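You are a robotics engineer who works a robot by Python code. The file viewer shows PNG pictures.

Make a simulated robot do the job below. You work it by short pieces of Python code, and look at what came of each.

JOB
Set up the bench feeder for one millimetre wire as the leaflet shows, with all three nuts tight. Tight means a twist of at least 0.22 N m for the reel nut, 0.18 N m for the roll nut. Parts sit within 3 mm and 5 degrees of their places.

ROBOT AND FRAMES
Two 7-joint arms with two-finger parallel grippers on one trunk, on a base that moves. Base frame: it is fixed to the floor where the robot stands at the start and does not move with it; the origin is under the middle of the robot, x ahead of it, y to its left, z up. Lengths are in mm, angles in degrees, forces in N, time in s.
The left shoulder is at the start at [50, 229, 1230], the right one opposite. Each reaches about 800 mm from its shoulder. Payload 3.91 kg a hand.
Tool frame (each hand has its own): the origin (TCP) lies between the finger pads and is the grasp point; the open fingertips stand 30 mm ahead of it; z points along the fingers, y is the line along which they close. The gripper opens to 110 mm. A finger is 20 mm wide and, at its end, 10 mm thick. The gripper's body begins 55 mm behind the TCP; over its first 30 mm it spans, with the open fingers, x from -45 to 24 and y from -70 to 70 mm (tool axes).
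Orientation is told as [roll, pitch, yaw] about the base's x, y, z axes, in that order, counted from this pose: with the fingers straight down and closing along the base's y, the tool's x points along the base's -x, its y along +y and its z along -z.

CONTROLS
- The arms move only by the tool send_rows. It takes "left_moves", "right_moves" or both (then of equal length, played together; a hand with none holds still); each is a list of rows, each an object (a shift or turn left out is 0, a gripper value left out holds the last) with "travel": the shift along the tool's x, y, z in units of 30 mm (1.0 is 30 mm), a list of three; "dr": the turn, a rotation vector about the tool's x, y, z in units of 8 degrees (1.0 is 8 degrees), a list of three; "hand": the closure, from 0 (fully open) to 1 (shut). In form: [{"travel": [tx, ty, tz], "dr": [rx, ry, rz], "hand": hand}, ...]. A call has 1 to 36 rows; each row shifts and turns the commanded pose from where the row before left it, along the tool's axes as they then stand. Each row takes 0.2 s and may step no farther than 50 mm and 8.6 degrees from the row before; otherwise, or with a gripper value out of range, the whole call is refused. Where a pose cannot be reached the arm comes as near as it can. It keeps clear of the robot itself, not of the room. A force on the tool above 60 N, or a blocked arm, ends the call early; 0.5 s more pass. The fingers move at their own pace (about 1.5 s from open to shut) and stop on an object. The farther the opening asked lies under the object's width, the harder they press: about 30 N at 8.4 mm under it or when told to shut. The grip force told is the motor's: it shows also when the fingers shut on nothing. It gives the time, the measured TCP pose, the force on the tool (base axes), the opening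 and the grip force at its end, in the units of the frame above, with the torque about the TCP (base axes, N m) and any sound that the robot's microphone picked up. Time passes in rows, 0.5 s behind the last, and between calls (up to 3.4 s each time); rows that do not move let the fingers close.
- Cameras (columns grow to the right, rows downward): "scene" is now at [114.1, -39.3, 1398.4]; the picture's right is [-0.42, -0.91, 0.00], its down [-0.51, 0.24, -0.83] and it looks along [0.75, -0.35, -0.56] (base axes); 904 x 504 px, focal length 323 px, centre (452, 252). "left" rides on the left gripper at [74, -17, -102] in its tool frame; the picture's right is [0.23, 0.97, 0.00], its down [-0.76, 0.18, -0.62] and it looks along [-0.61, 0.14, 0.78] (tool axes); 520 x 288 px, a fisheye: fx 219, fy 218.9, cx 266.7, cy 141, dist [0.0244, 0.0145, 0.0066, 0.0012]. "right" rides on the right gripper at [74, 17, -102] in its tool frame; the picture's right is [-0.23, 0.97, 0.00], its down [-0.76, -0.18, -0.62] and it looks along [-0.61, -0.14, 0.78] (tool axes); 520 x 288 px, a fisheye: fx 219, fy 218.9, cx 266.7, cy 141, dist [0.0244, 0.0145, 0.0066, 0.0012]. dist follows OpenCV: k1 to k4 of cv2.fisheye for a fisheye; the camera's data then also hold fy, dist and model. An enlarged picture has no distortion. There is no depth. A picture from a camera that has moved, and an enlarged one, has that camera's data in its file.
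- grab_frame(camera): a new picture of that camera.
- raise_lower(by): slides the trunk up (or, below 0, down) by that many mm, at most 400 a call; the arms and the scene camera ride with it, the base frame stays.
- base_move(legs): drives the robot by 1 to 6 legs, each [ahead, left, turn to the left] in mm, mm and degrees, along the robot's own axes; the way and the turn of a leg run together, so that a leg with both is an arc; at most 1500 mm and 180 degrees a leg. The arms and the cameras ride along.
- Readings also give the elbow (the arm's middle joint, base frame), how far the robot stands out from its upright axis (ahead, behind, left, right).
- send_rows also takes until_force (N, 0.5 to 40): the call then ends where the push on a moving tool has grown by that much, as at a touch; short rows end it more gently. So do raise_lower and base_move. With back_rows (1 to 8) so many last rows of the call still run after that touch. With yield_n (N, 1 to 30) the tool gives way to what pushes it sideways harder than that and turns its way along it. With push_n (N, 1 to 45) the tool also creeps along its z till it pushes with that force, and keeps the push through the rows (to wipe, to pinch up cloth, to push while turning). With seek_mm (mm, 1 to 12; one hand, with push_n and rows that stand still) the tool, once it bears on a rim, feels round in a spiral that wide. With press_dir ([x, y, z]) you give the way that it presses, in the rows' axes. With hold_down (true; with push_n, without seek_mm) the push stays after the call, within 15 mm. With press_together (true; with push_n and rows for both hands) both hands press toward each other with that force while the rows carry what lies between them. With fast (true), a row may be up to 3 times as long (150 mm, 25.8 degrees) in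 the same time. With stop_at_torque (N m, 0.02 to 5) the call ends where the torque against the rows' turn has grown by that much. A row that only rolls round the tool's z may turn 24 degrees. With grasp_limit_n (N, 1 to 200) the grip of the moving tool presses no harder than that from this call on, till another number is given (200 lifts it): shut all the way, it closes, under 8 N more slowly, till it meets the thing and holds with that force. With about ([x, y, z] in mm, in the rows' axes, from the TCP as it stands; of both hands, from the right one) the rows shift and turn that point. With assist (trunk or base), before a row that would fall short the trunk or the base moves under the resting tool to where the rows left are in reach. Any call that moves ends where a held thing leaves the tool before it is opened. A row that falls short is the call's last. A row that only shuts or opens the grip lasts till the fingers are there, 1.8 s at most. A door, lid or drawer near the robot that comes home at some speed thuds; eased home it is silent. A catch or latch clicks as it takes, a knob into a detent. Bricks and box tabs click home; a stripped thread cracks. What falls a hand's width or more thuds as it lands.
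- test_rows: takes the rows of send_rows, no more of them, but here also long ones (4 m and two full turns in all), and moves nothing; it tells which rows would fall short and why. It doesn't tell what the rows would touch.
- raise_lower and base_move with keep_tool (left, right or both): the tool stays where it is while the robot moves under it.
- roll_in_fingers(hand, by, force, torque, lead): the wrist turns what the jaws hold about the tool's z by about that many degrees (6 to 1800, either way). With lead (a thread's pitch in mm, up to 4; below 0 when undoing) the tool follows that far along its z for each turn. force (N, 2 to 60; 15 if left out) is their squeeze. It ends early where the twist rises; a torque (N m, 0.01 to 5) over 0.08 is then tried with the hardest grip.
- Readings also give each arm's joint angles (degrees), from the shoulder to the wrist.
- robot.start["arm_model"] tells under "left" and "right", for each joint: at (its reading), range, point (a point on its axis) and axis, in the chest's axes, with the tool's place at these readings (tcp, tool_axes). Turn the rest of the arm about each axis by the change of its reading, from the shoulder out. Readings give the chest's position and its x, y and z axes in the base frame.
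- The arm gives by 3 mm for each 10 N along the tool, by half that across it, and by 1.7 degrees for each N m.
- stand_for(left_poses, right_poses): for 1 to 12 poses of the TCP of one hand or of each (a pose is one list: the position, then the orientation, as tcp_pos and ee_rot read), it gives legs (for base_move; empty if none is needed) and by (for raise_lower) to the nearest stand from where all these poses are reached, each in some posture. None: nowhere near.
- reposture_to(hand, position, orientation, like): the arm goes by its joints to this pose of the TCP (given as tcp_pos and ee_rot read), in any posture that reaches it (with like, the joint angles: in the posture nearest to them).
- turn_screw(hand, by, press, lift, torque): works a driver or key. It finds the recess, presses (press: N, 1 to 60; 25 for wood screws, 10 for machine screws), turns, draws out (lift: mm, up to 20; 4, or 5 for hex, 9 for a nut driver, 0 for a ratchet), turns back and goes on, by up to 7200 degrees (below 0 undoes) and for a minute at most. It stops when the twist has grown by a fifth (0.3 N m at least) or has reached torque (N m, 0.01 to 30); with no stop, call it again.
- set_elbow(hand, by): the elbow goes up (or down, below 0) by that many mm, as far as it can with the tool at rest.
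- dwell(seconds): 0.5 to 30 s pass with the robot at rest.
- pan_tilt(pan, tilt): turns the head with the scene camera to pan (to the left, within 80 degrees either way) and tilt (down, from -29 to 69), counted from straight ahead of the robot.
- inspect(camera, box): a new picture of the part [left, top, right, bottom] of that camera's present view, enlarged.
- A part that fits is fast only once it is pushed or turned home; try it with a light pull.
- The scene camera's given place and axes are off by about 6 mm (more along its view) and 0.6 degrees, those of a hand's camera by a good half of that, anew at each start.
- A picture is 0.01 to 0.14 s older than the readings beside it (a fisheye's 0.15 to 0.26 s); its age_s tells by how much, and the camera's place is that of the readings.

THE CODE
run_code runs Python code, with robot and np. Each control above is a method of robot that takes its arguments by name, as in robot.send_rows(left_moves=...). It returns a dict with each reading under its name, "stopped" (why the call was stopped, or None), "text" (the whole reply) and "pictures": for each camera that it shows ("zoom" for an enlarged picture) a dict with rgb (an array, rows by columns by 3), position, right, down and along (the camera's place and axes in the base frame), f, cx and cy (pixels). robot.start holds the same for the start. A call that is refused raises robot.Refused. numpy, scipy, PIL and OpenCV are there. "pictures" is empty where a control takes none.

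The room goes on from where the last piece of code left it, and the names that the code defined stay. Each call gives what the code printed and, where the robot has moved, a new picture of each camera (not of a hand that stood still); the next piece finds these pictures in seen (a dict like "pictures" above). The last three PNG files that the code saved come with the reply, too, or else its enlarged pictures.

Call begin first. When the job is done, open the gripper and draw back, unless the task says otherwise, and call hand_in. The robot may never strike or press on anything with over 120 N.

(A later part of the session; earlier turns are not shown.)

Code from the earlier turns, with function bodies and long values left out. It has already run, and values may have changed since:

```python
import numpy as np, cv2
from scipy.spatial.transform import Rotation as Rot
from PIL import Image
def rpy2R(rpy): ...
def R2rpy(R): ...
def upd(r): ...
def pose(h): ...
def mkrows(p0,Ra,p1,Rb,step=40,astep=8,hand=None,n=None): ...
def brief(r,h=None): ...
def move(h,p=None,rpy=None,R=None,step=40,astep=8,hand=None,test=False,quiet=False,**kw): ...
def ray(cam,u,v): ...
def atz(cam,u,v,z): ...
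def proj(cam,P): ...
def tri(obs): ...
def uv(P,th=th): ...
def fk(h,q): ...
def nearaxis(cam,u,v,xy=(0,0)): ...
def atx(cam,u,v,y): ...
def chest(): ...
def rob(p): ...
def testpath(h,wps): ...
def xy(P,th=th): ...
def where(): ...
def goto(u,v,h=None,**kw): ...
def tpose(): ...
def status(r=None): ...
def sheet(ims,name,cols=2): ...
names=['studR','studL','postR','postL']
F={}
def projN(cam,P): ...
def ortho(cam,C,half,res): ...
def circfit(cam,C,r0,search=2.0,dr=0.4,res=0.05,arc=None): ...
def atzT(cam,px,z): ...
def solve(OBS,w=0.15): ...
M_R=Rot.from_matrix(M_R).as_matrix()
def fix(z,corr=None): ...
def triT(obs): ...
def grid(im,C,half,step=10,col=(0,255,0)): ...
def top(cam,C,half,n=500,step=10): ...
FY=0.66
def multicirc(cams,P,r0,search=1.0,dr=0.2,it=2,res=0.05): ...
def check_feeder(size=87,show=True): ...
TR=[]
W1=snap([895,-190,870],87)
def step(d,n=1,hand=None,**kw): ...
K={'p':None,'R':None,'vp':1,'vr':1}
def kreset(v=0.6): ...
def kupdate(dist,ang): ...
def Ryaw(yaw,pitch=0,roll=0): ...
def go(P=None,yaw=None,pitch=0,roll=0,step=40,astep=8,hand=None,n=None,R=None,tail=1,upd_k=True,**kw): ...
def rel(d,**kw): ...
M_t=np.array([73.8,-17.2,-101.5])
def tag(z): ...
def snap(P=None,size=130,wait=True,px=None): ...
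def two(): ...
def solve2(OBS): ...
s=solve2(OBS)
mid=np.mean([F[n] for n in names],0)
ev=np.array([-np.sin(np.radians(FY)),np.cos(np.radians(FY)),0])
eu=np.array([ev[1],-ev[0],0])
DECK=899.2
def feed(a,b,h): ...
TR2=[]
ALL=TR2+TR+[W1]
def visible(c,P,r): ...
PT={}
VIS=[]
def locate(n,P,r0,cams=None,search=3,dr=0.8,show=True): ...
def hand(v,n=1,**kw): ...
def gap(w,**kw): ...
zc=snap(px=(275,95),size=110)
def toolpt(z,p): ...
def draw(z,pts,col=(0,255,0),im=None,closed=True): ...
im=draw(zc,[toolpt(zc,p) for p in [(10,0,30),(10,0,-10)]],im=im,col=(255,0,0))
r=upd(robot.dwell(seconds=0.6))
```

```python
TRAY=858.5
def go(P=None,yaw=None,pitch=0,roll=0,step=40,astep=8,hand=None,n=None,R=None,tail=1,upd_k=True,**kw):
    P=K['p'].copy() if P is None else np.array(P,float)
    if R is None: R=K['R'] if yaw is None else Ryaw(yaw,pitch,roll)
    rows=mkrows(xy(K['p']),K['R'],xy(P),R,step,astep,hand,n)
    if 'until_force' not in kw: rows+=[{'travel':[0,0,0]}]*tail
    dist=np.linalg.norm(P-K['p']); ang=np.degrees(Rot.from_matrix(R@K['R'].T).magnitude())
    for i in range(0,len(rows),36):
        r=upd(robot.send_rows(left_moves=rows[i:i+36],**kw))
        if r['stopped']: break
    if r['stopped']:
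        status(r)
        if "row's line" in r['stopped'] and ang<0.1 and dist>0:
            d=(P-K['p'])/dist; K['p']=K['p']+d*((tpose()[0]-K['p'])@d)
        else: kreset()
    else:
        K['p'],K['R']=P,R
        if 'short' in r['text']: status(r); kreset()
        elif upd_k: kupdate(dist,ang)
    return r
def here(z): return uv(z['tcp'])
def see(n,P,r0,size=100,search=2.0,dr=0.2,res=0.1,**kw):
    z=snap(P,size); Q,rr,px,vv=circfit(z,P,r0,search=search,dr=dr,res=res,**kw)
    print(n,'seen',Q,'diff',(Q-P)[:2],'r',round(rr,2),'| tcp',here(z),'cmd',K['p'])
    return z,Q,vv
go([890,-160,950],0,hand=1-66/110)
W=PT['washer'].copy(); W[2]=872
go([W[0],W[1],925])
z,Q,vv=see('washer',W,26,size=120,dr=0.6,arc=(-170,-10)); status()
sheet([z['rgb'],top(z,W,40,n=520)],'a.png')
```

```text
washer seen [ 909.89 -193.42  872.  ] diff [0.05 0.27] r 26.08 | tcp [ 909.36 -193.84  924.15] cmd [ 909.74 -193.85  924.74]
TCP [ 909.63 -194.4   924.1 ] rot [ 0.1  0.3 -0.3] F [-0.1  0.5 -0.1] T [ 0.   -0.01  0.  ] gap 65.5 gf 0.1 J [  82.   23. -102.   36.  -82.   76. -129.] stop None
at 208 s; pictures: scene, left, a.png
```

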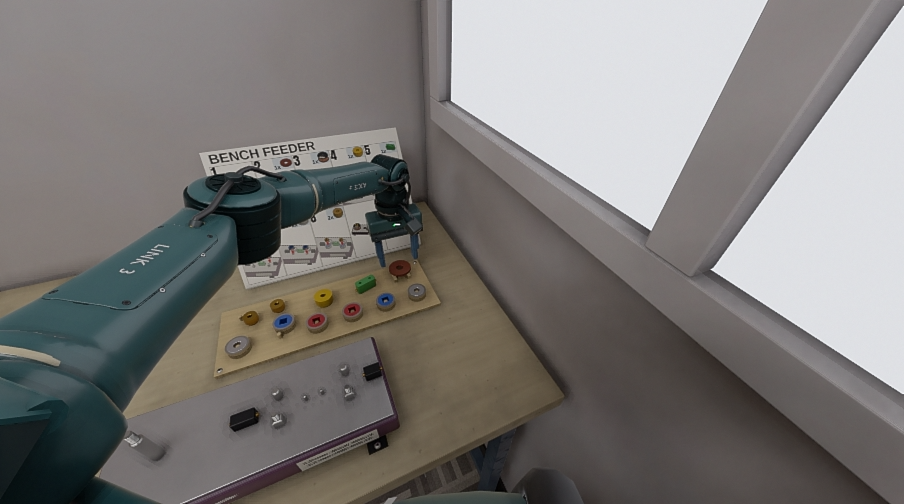

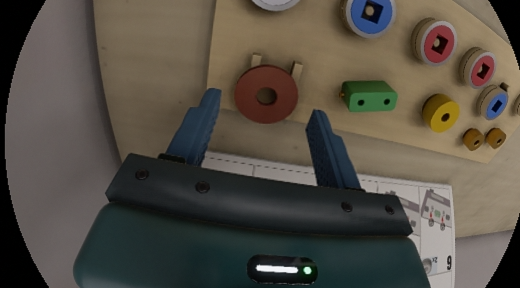

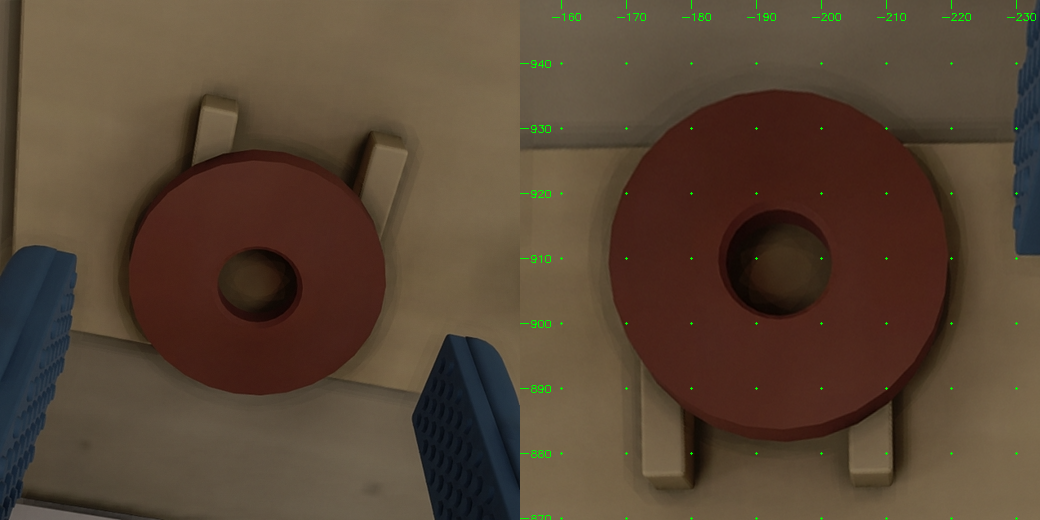

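```python
go([909.9,-193.5,903],step=10)
go([909.9,-193.5,895.2],step=2,until_force=5); status()
r=hand(1.0,grasp_limit_n=20); status(r)
zg=snap(px=(268,110),size=120)
rel([0,0,10],step=5); rel([-10,5,45],step=20); status()
zh=snap(px=(268,110),size=120)
sheet([zg,zh],'a.png')
```

```text
TCP [ 910.27 -194.89  896.  ] rot [ 0.2  0.  -0.4] F [-1.21  0.04 -0.5 ] T [-0.01  0.02  0.04] gap 65.5 gf 0.1 J [  79.   20. -102.   30.  -81.   74. -132.] stop None
TCP [ 910.53 -194.46  896.2 ] rot [0.  0.2 0.1] F [ 0.56 -0.31  0.9 ] T [ 0.01 -0.05 -0.01] gap 51.0 gf 17.3 J [  79.   20. -102.   30.  -81.   74. -131.] stop None
TCP [ 899.44 -188.34  950.4 ] rot [0.  0.1 0. ] F [ 0.71 -0.14  0.3 ] T [-0.01  0.02  0.04] gap 51.0 gf 16.8 J [  86.   28. -102.   46.  -83.   77. -123.] stop None
at 214 s; pictures: scene, left, a.png
```

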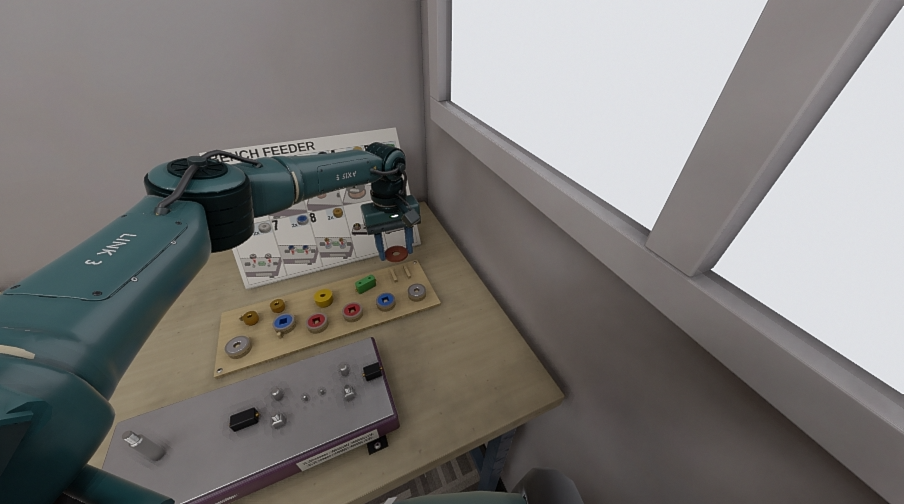

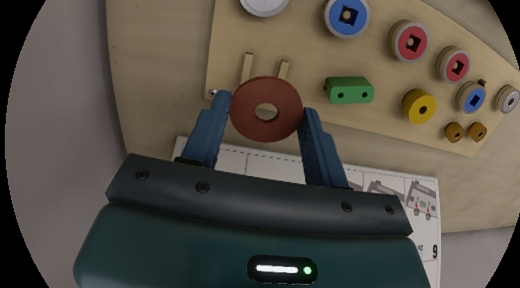

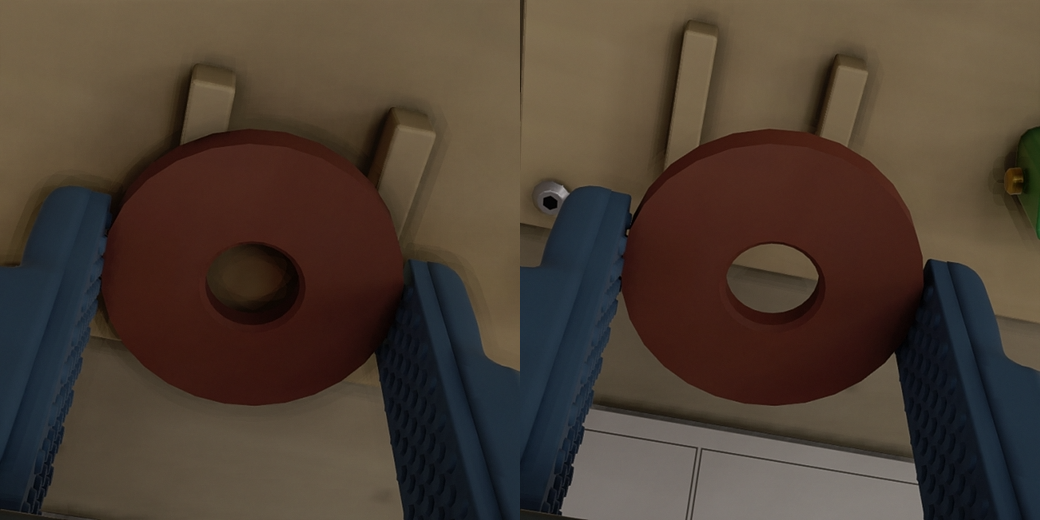

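```python
def virt(z):
    """same picture, with the tool put at the table origin, yaw 0"""
    v=dict(z); R=Ryaw(0); v['R']=R; v['tcp']=np.zeros(3); v['position']=R@M_t
    v['right'],v['down'],v['along']=(R@M_R).T
    return v
def inhand(z,depth,r0,search=2.5,dr=0.5,res=0.1,C=(0,0),**kw):
    Q,rr,px,vv=circfit(virt(z),[C[0],C[1],-depth],r0,search=search,dr=dr,res=res,**kw); print('in hand (ahead,left,up)',Q,'r',round(rr,2)); return Q,vv
Qw,vv=inhand(zh,23,26,arc=(-170,-10)); Qw2,vv2=inhand(zh,23,9,dr=0.3)
go([780,0,1060],0,step=30)
def drive(u,v,h=None):
    r=goto(u,v,h); upd(robot.dwell(seconds=0.6)); kreset(); return r
drive(200,160,-25)
r=upd(robot.pan_tilt(pan=25,tilt=42)); status(); print(K['p'])
sheet([cv2.resize(vv,(400,400)),cv2.resize(vv2,(400,400))],'a.png')
```

```text
in hand (ahead,left,up) [ -1.34  -0.07 -23.  ] r 25.8
in hand (ahead,left,up) [ -1.45   0.33 -23.  ] r 8.8
at [210.72 165.21 -25.1 ] None [460.0, 309.0, 585.0, 431.0]
TCP [ 729.37  314.24 1060.4 ] rot [ 0.   0.  13.2] F [0.41 0.06 0.  ] T [0.01 0.01 0.01] gap 51.0 gf 18.0 J [ 105.   73. -104.  111.  -86.   89. -104.] stop None
[ 729.31  314.11 1060.4 ]
at 222 s; pictures: scene, right, left, a.png
```

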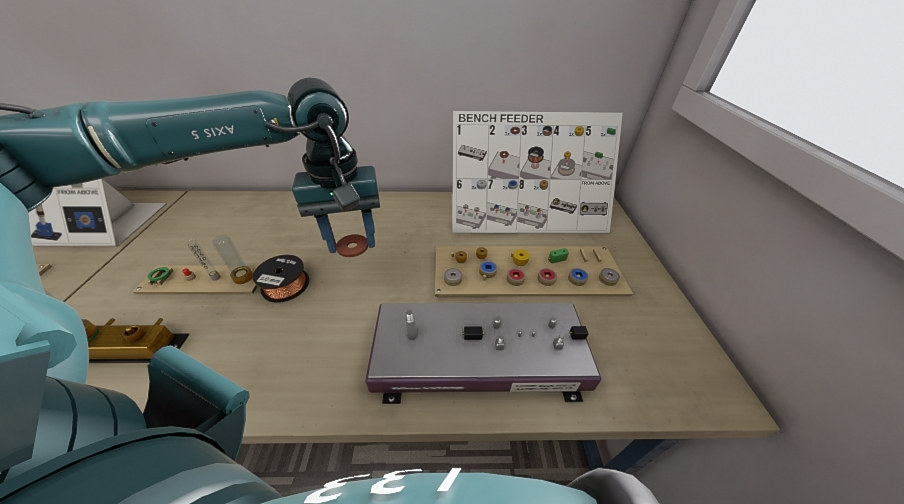

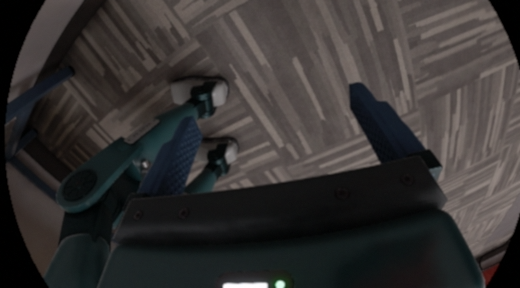

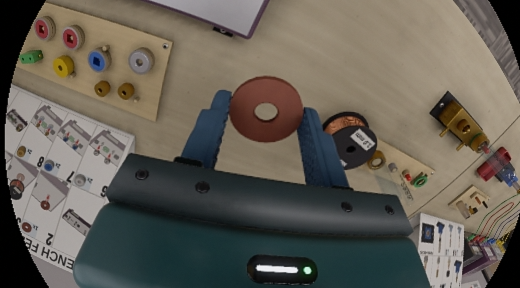

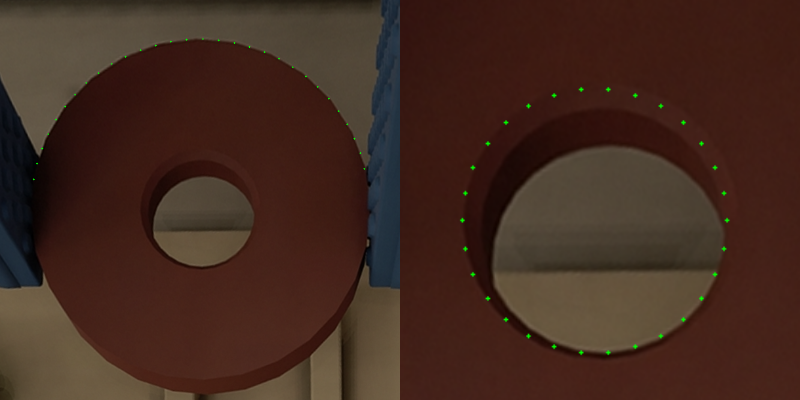

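```python
Sp=F['spin']
go([Sp[0]+45,Sp[1],1030],0,step=30)
go([Sp[0]+45,Sp[1],1005],step=15)
z,Q1,vv1=see('spin',Sp,3.93,size=87,dr=0.1,res=0.05)
go([Sp[0]+0.6,Sp[1],1005],step=15)
z2=snap(px=(268,110),size=100); status()
sheet([z,z2,cv2.resize(vv1,(520,520))],'a.png',cols=3)
```

```text
spin seen [642.3  215.66 969.2 ] diff [-0.17 -0.21] r 3.95 | tcp [ 685.74  215.79 1004.55] cmd [ 686.69  215.67 1004.63]
TCP [ 644.68  215.3  1006.6 ] rot [-0.1 -0.2 -0.2] F [-0.29 -0.88  0.2 ] T [ 0.03  0.01 -0.02] gap 51.0 gf 17.7 J [  98.   60. -106.  124.  -92.   80.  -91.] stop None
at 226 s; pictures: scene, left, a.png
```

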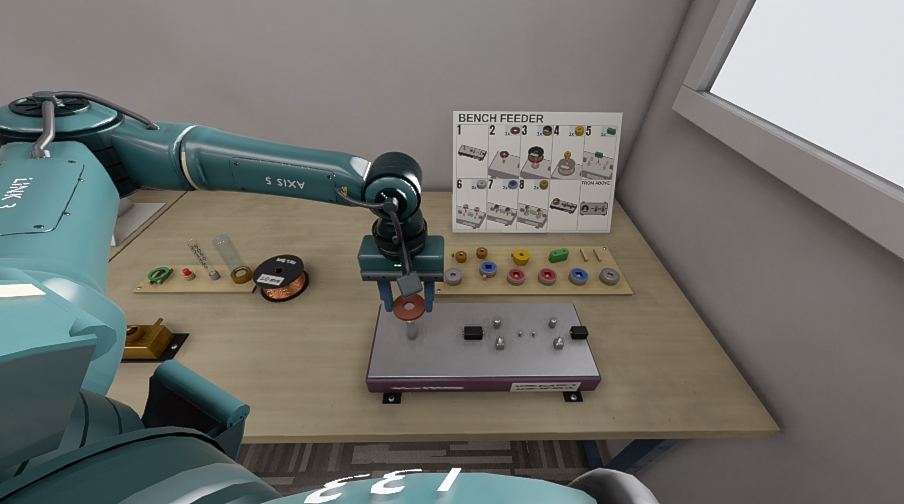

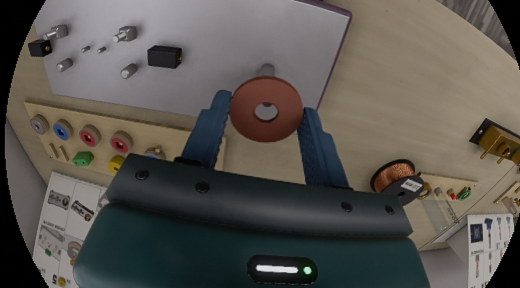

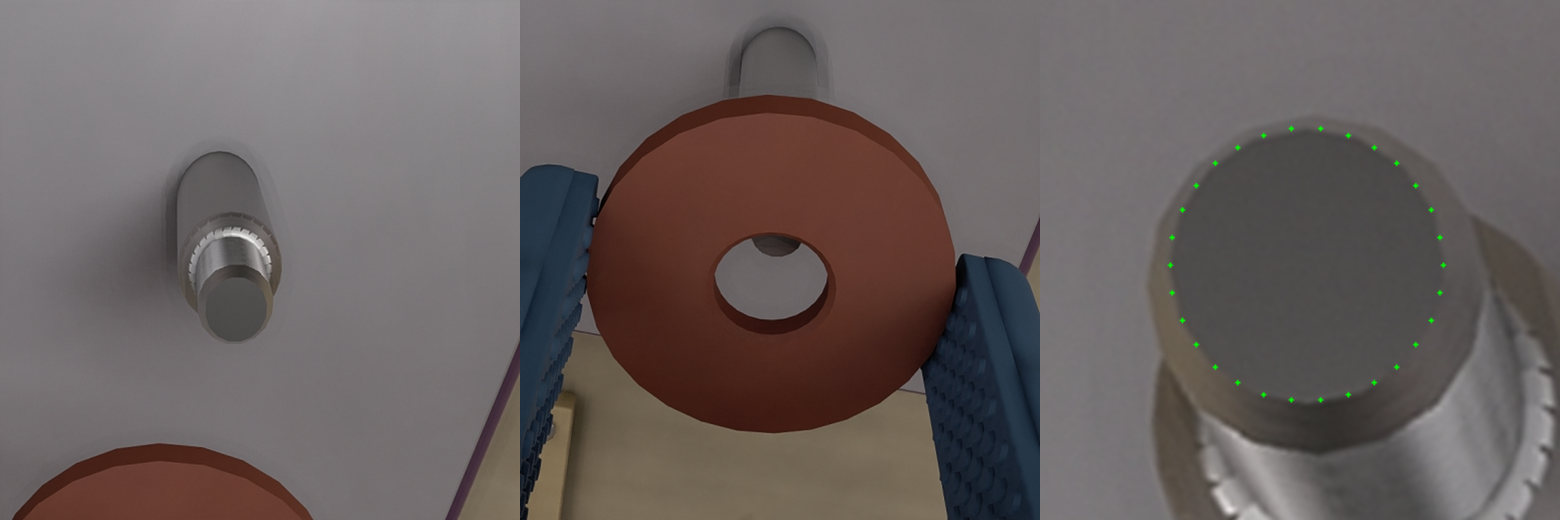

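```python
go([Sp[0]+0.6,Sp[1],993.4],step=3,until_force=4)
z=snap(px=(268,110),size=87)
Qs,v1=inhand(z,24.2,3.93,dr=0.1,res=0.05); Qw,v2=inhand(z,24.2,8.9,dr=0.2,res=0.05); status()
sheet([z,top(virt(z),[0,0,-24.2],13,n=520,step=2)],'a.png')
```

```text
in hand (ahead,left,up) [ -1.81   1.73 -24.2 ] r 3.93
in hand (ahead,left,up) [ -1.52   0.26 -24.2 ] r 8.42
TCP [643.9  214.32 994.  ] rot [-0.1 -0.2 -0.2] F [-0.39 -0.38 -0.2 ] T [-0.02  0.01  0.02] gap 51.0 gf 17.5 J [  96.   59. -106.  123.  -94.   79.  -91.] stop None
at 228 s; pictures: scene, left, a.png
```

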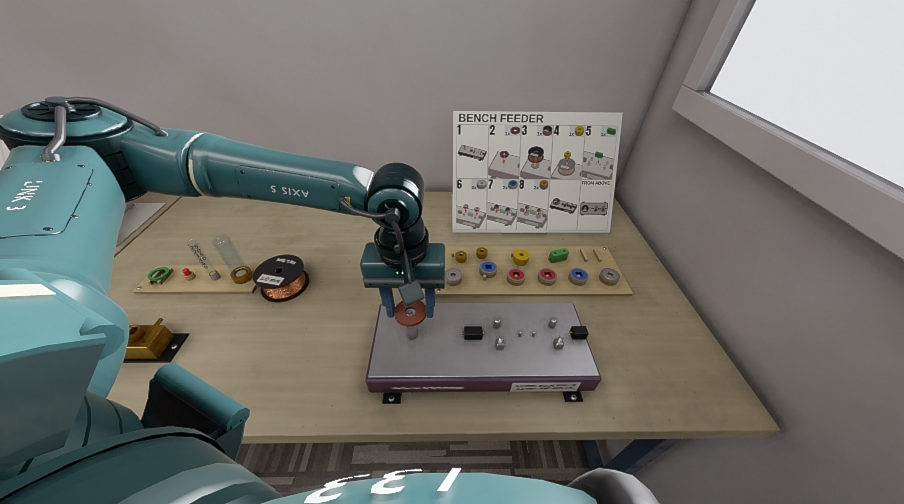

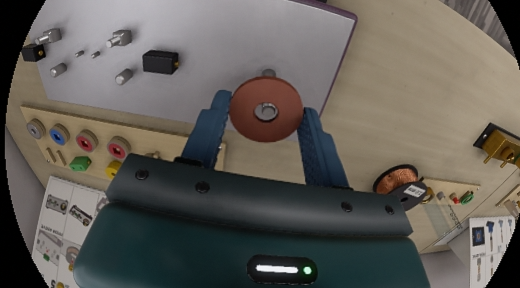

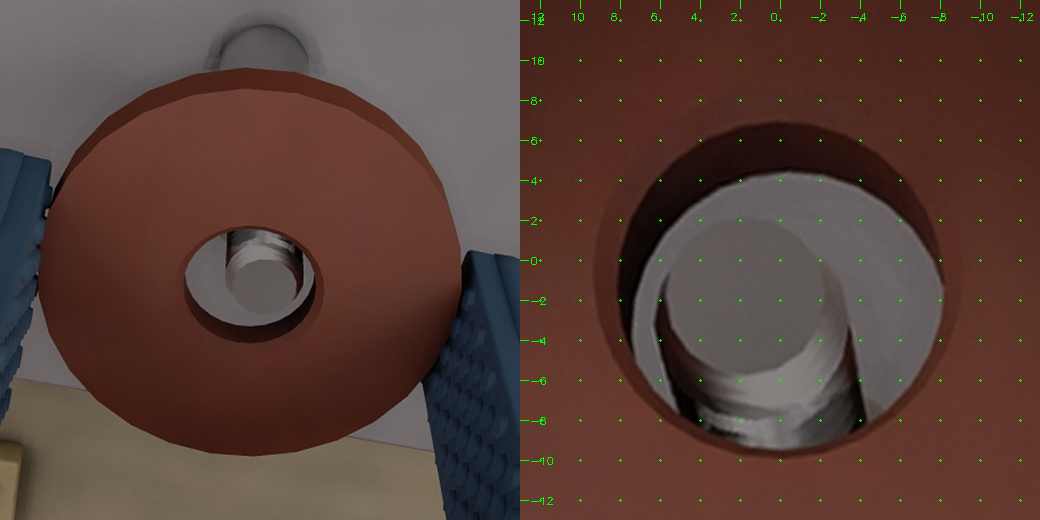

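```python
rel([-1.0,1.5,0])
z=snap(px=(268,110),size=87); Qs,v1=inhand(z,24.2,3.93,dr=0.1,res=0.05); status()
r=rel([0,0,-30],step=3,until_force=5); status(r)
if not r['stopped']:
    r=go([K['p'][0],K['p'][1],926],step=2,until_force=5); status(r)
r=upd(robot.dwell(seconds=0.5)); status(r)
z2=snap(px=(268,110),size=120)
sheet([z,z2],'a.png')
```

```text
in hand (ahead,left,up) [ -0.8   -1.48 -24.2 ] r 3.93
TCP [642.9  218.02 995.  ] rot [-0.1 -0.2 -0.2] F [ 0.79  0.98 -0.5 ] T [-0.01  0.02  0.02] gap 51.0 gf 17.7 J [  96.   60. -106.  124.  -94.   79.  -91.] stop None
TCP [643.25 215.35 962.2 ] rot [-0.2 -0.3 -0.2] F [ 1.11 -1.38 -0.8 ] T [-0.04 -0.01  0.  ] gap 51.0 gf 17.7 J [  92.   59. -108.  123.  -98.   76.  -90.] stop None
TCP [644.25 215.55 929.7 ] rot [-0.1 -0.3 -0.2] F [0.75 1.07 1.1 ] T [ 0.06 -0.02  0.02] gap 51.0 gf 17.3 J [  89.   57. -111.  120. -102.   72.  -90.] stop stopped in row 19 (left hand): the force on the tool changed by as much as was asked; the commanded pose now lies on the row's line, as far along as the tool got
TCP [644.25 215.55 929.7 ] rot [-0.1 -0.3 -0.2] F [0.75 1.07 1.1 ] T [ 0.06 -0.02  0.02] gap 51.0 gf 17.3 J [  89.   57. -111.  120. -102.   72.  -90.] stop stopped in row 19 (left hand): the force on the tool changed by as much as was asked; the commanded pose now lies on the row's line, as far along as the tool got
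TCP [644.16 215.51 929.7 ] rot [-0.1 -0.2 -0.2] F [0.5 0.1 0.3] T [ 0.04  0.01 -0.04] gap 51.0 gf 17.9 J [  89.   57. -111.  120. -102.   72.  -90.] stop None
at 237 s; pictures: scene, left, a.png
```

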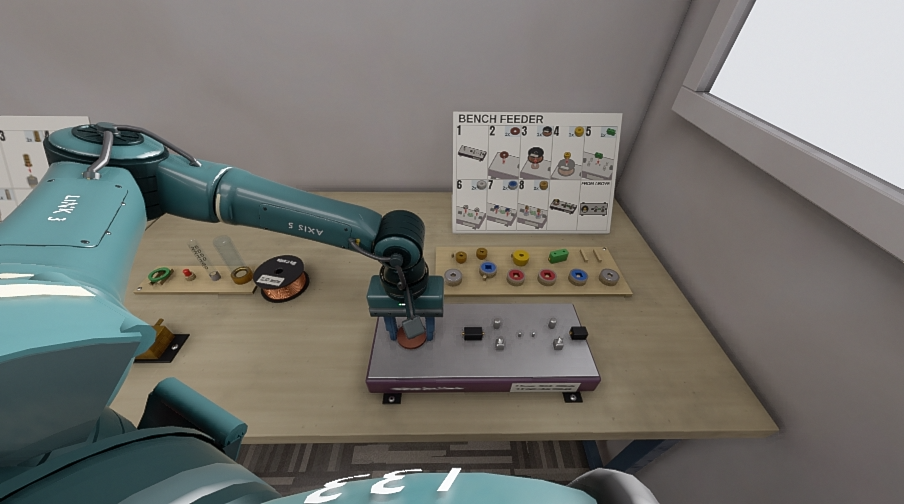

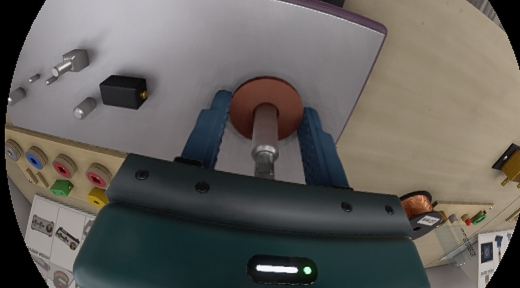

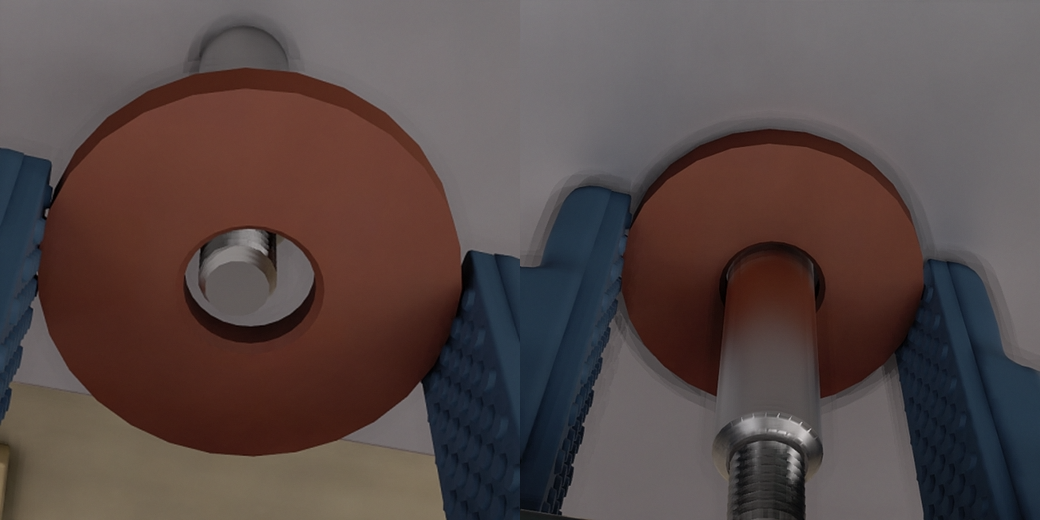

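```python
rel([0,0,0.5]); r=gap(66); 
rel([0,0,90],step=20); status()
zw=snap([Sp[0],Sp[1],915],110)
go([Sp[0]+30,Sp[1]+30,1060],hand=0)
RL=[]
for P,yaw in [([790,500,1040],45),([790,520,1030],90),([770,520,1030],135)]:
    go(P,yaw); RL.append(snap([812,527,890],170)); status()
sheet([zw]+RL,'a.png')
```

```text
TCP [ 642.4   216.63 1020.1 ] rot [-0.2 -0.2 -0.2] F [ 1.26  0.63 -0.2 ] T [0.01 0.01 0.01] gap 66.4 gf 0.0 J [  98.   60. -103.  124.  -90.   82.  -91.] stop None
TCP [ 791.1   499.68 1041.5 ] rot [ 0.1 -0.1 45.3] F [ 0.29  0.34 -0.1 ] T [0.01 0.   0.05] gap 109.9 gf 0.2 J [  96.   88.  -96.   89.  -90.   90. -108.] stop None
TCP [ 790.82  518.39 1028.2 ] rot [ 0.3 -0.1 90.2] F [ 0.36 -0.61 -0.6 ] T [ 0.   -0.01  0.01] gap 109.9 gf 0.0 J [ 93.  89. -95.  87. -90.  88. -66.] stop None
TCP [ 769.52  520.94 1029.7 ] rot [  0.1  -0.1 135. ] F [-0.88  0.29 -0.3 ] T [0.02 0.01 0.  ] gap 109.9 gf 0.1 J [ 90.  93. -92.  92. -90.  88. -20.] stop None
at 248 s; pictures: scene, left, a.png
```

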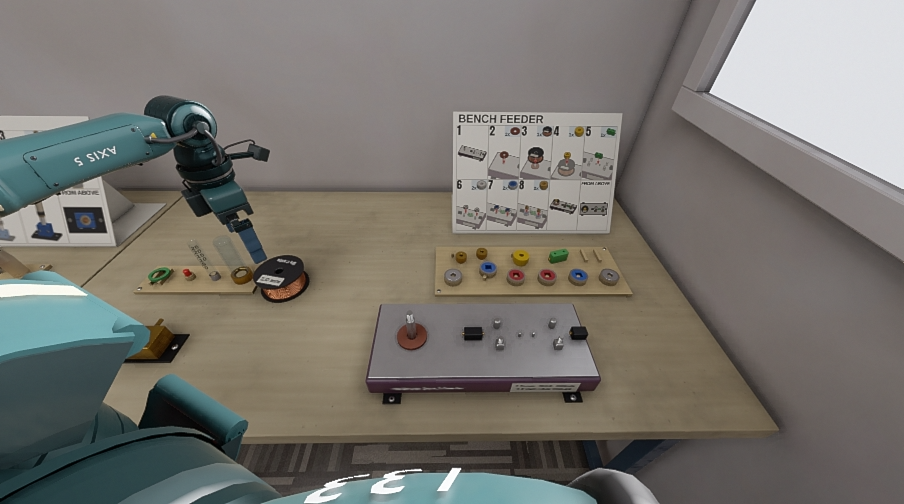

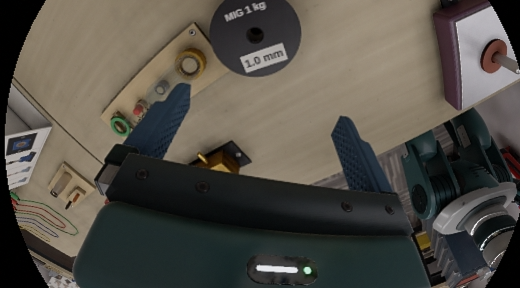

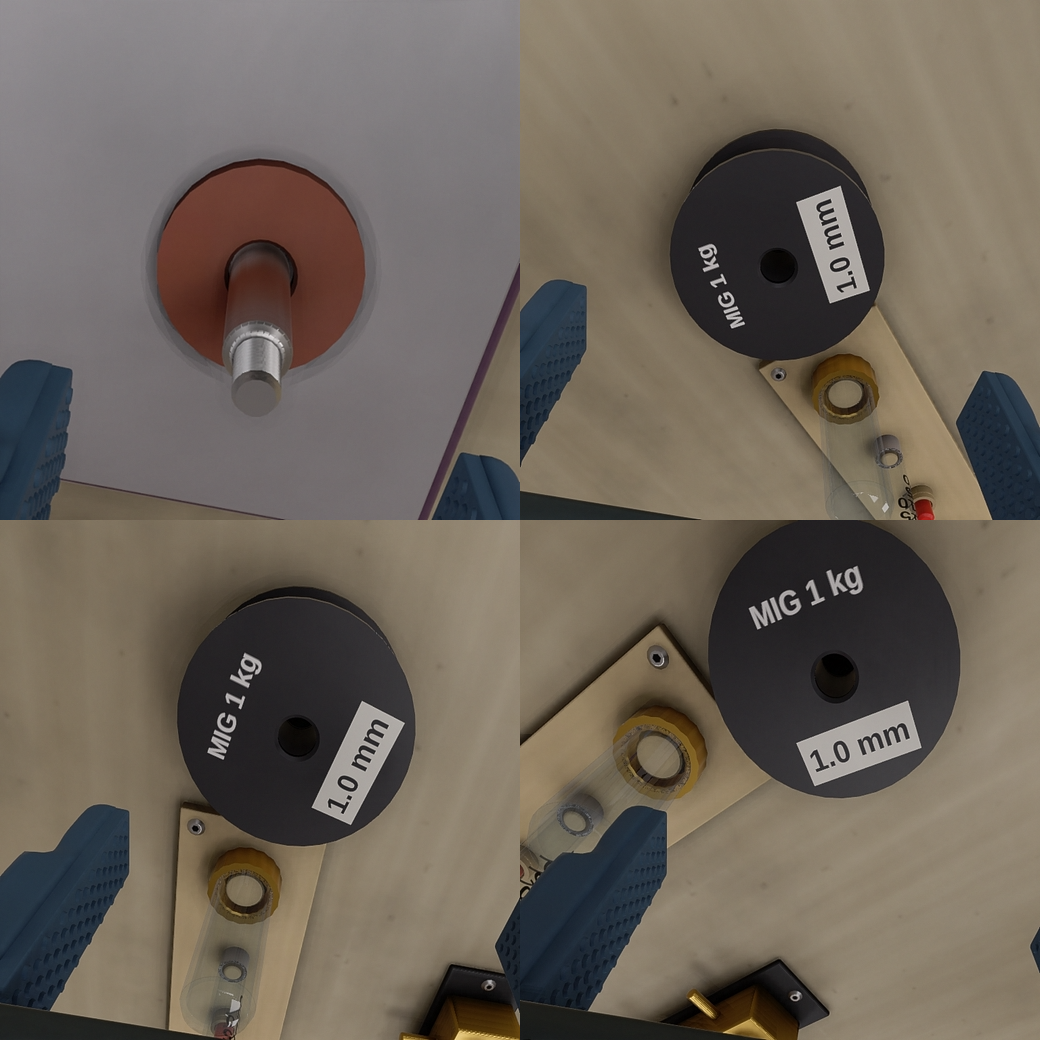

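```python
P,e=triT([(RL[0],778-520,266),(RL[1],298,738-520),(RL[2],836-520,677-520)]); print(P,e)
VIS=[]; locate('reel',P,8.5,cams=RL,search=1.5,dr=0.8)
Pr=PT['reel']
for c in RL[:2]:
    Q,rr,px,vv=circfit(c,Pr,46,search=1.5,dr=4,res=0.2,arc=(-240,-20)); print(Q,rr)
print('tube base',triT([(RL[0],846-520,392),(RL[1],245,889-520),(RL[2],660-520,755-520)]))
sz=robot.inspect(camera='scene',box=[180,220,330,310])['pictures']['zoom']
sheet([top(c,Pr,90,n=520) for c in RL],'a.png',cols=3)
Image.fromarray(sz['rgb']).save('b.png')
```

```text
[804.57 513.1  896.61] [0.3, 0.6, 0.32]
reel [805.16 513.28 896.  ] r [8.06 8.06 8.07] res [0.26, 0.56, 0.42]
[805.37 513.57 896.  ] 49.73924879494706
[805.58 513.7  896.  ] 49.91488129735802
tube base (array([817.15, 607.2 , 872.31]), [0.52, 0.64, 0.57])
at 248 s; pictures: a.png, b.png
```

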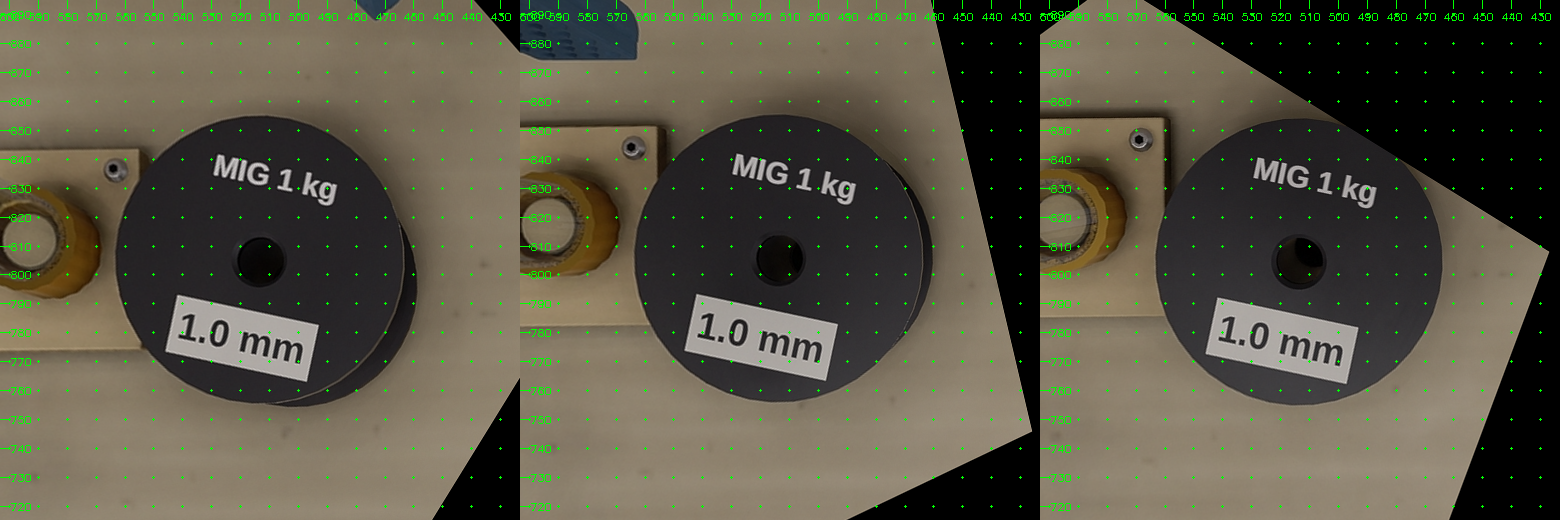

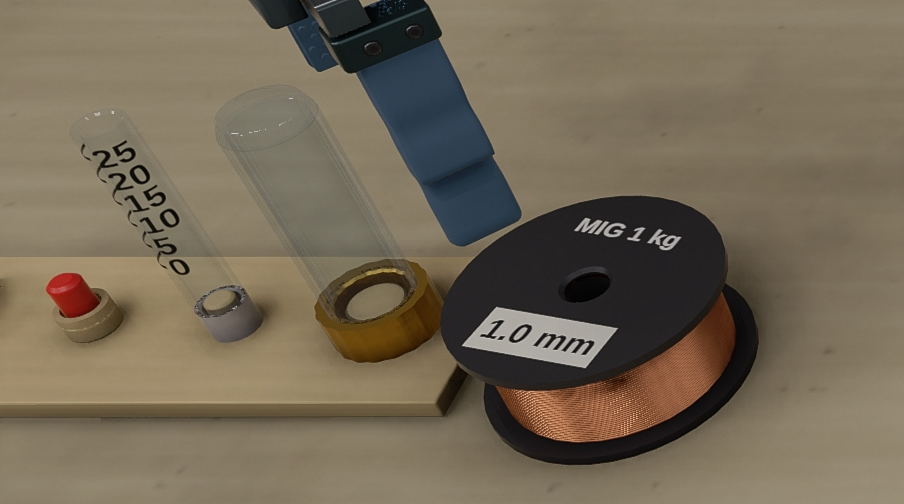

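```python
Pr=np.array([805.4,513.5,896.])
go([Pr[0],Pr[1]-10,1010],90)
go([Pr[0],Pr[1],940],step=15)
z,Q,vv=see('reel',Pr,8.06,size=170,dr=0.1); status()
print(inhand(z,here(z)[2]-896,8.06,dr=0.1)[0])
sz=robot.inspect(camera='scene',box=[170,190,360,310])['pictures']['zoom']
Image.fromarray(z['rgb']).save('a.png'); Image.fromarray(sz['rgb']).save('b.png')
```

```text
reel seen [805.49 512.85 896.  ] diff [ 0.09 -0.65] r 8.03 | tcp [805.79 513.77 940.66] cmd [805.51 513.53 940.3 ]
TCP [805.85 513.47 942.  ] rot [ 0.3 -0.1 90.1] F [ 0.3 -0.2 -0.1] T [-0.01  0.03  0.01] gap 109.9 gf 0.0 J [ 78.  83. -95.  80. -89.  74. -67.] stop None
in hand (ahead,left,up) [ -0.97   0.14 -44.66] r 8.03
[ -0.97   0.14 -44.66]
at 252 s; pictures: scene, left, a.png, b.png
```

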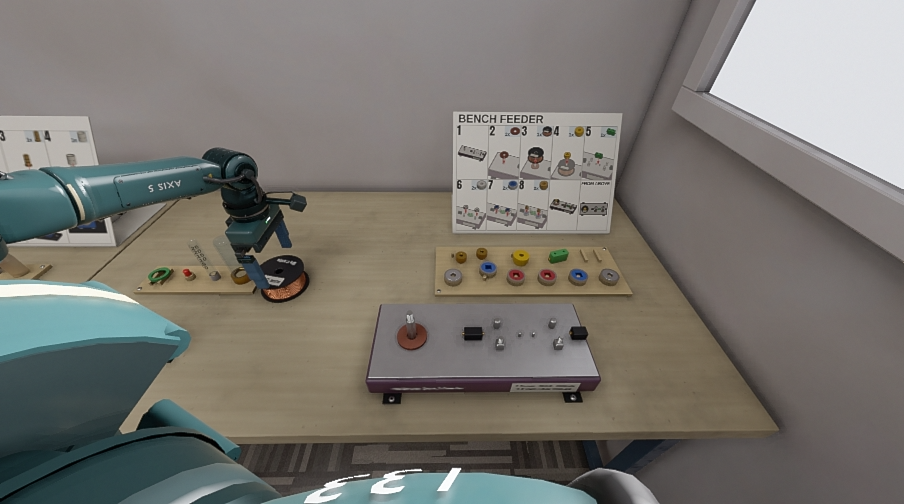

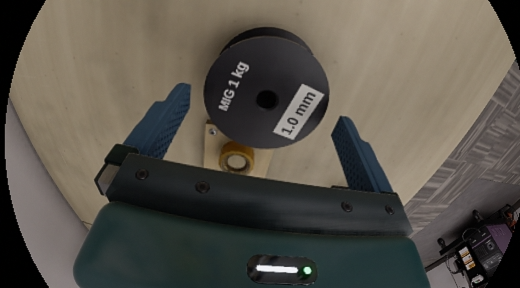

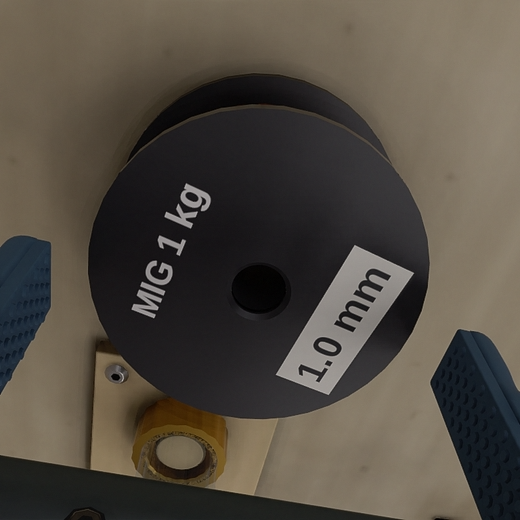

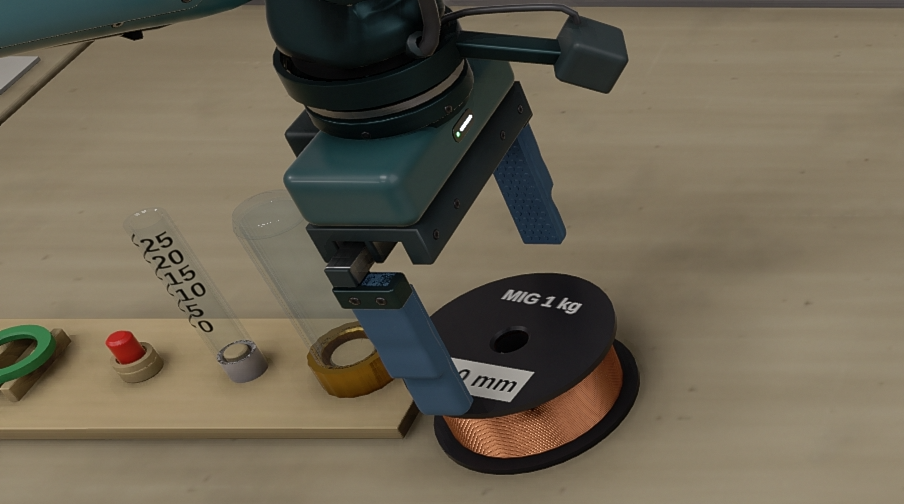

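```python
r=go([805.5,513.0,880.3],step=4,until_force=5); status(r)
if not r['stopped']:
    r=hand(1.0,grasp_limit_n=45); status(r)
    zg=snap(px=(268,144),size=200)
    sz=robot.inspect(camera='scene',box=[170,200,360,320])['pictures']['zoom']
    Image.fromarray(zg['rgb']).save('a.png'); Image.fromarray(sz['rgb']).save('b.png')
```

```text
TCP [804.62 515.13 880.5 ] rot [ 0.2 -0.1 90.1] F [-0.13  0.05 -0.2 ] T [-0.02 -0.04  0.02] gap 109.9 gf 0.0 J [ 71.  79. -97.  76. -87.  64. -69.] stop stopped in row 16 (left hand): the force on the tool changed by as much as was asked; the commanded pose now lies on the row's line, as far along as the tool got
TCP [804.62 515.13 880.5 ] rot [ 0.2 -0.1 90.1] F [-0.13  0.05 -0.2 ] T [-0.02 -0.04  0.02] gap 109.9 gf 0.0 J [ 71.  79. -97.  76. -87.  64. -69.] stop stopped in row 16 (left hand): the force on the tool changed by as much as was asked; the commanded pose now lies on the row's line, as far along as the tool got
at 256 s; pictures: scene, left
```

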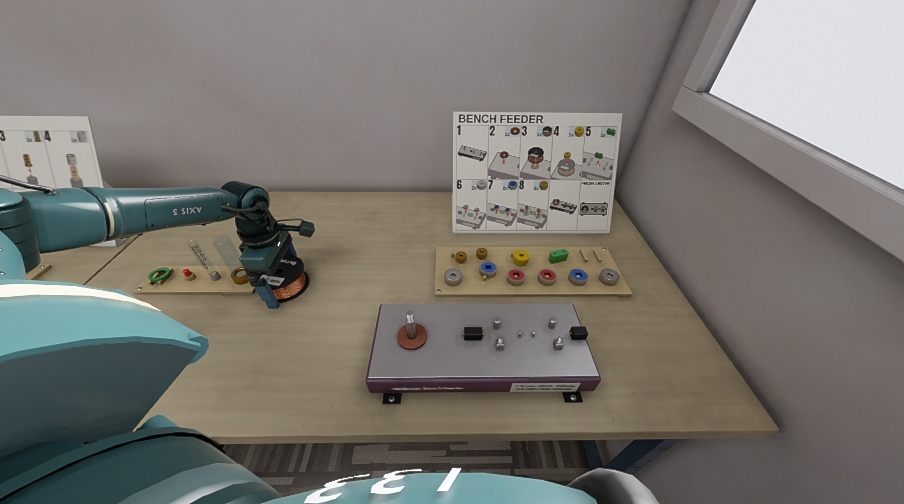

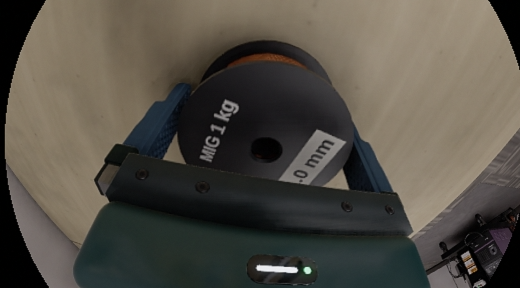

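```python
rel([0,-0.6,0.6])
z=snap(px=(268,144),size=130); Q,vv=inhand(z,here(z)[2]-896,8.06,dr=0.3,search=3.5); status(); print(here(z))
if np.linalg.norm(Q[:2])<2:
    r=hand(1.0,grasp_limit_n=45); status(r)
    zg=snap(px=(268,144),size=130); Q,vv=inhand(zg,here(zg)[2]-896,8.06,dr=0.3,search=3.5)
sz=robot.inspect(camera='scene',box=[170,200,360,320])['pictures']['zoom']
Image.fromarray(z['rgb']).save('a.png'); Image.fromarray(sz['rgb']).save('b.png')
```

```text
in hand (ahead,left,up) [-1.57 -0.51 14.47] r 7.98
TCP [805.21 512.66 881.4 ] rot [ 0.3 -0.1 90.1] F [-0.73  0.46  0.2 ] T [-0.01 -0.    0.  ] gap 109.9 gf 0.1 J [ 71.  79. -97.  76. -87.  64. -68.] stop None
[805.35 512.81 881.53]
TCP [804.54 512.71 881.7 ] rot [ 0.1 -0.1 90.1] F [-2.68  0.73  2.6 ] T [-0.36 -0.29 -0.17] gap 99.4 gf 30.3 J [ 71.  79. -97.  76. -87.  64. -68.] stop None
in hand (ahead,left,up) [-1.9  -0.54 14.51] r 7.94
at 258 s; pictures: scene, left, a.png, b.png
```

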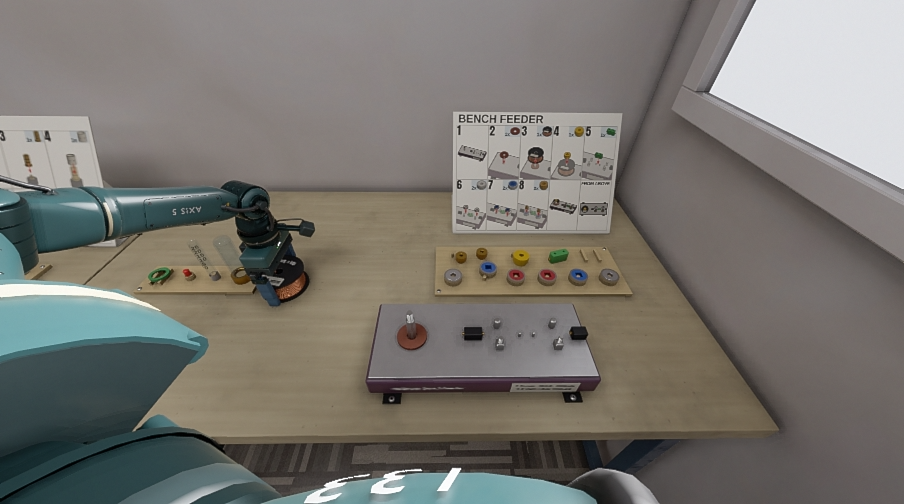

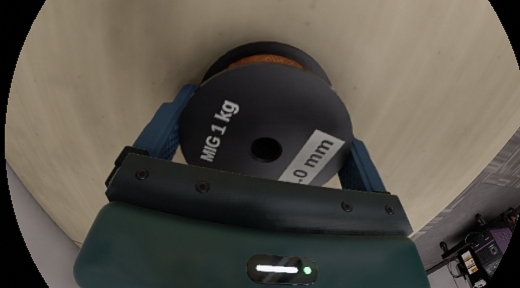

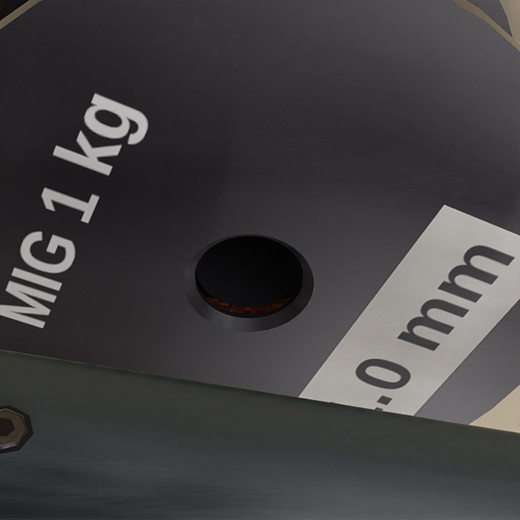

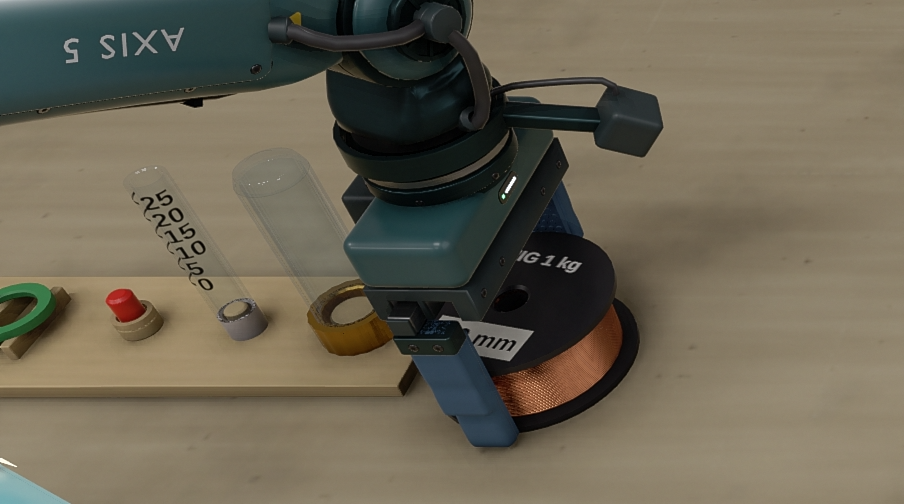

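```python
r=rel([0,-2,12],step=3,upd_k=False); status(r)
r=rel([0,-15,30],step=8,upd_k=False); status(r)
r=upd(robot.dwell(seconds=1.0)); print(r.get('left_mean force'),K['p'])
zh=snap(px=(268,144),size=130); Q,vv=inhand(zh,-14.5,8.06,dr=0.3,search=3.5)
zh2=snap(px=(268,110),size=210)
Image.fromarray(zh2['rgb']).save('a.png')
```

```text
TCP [806.9  511.96 894.3 ] rot [ 0.1 -0.1 90.1] F [  0.15  -0.37 -10.6 ] T [ 0.01 -0.06  0.01] gap 99.4 gf 30.5 J [ 72.  80. -96.  77. -88.  66. -68.] stop None
TCP [806.31 497.97 923.9 ] rot [ 0.1 -0.1 90.1] F [  0.72   0.62 -10.1 ] T [0.01 0.03 0.  ] gap 99.4 gf 30.2 J [ 75.  81. -94.  81. -89.  71. -65.] stop None
[0.33, 0.06, -10.44] [805.5  495.4  923.12]
in hand (ahead,left,up) [-1.88 -0.53 14.5 ] r 7.95
at 263 s; pictures: scene, left, a.png
```

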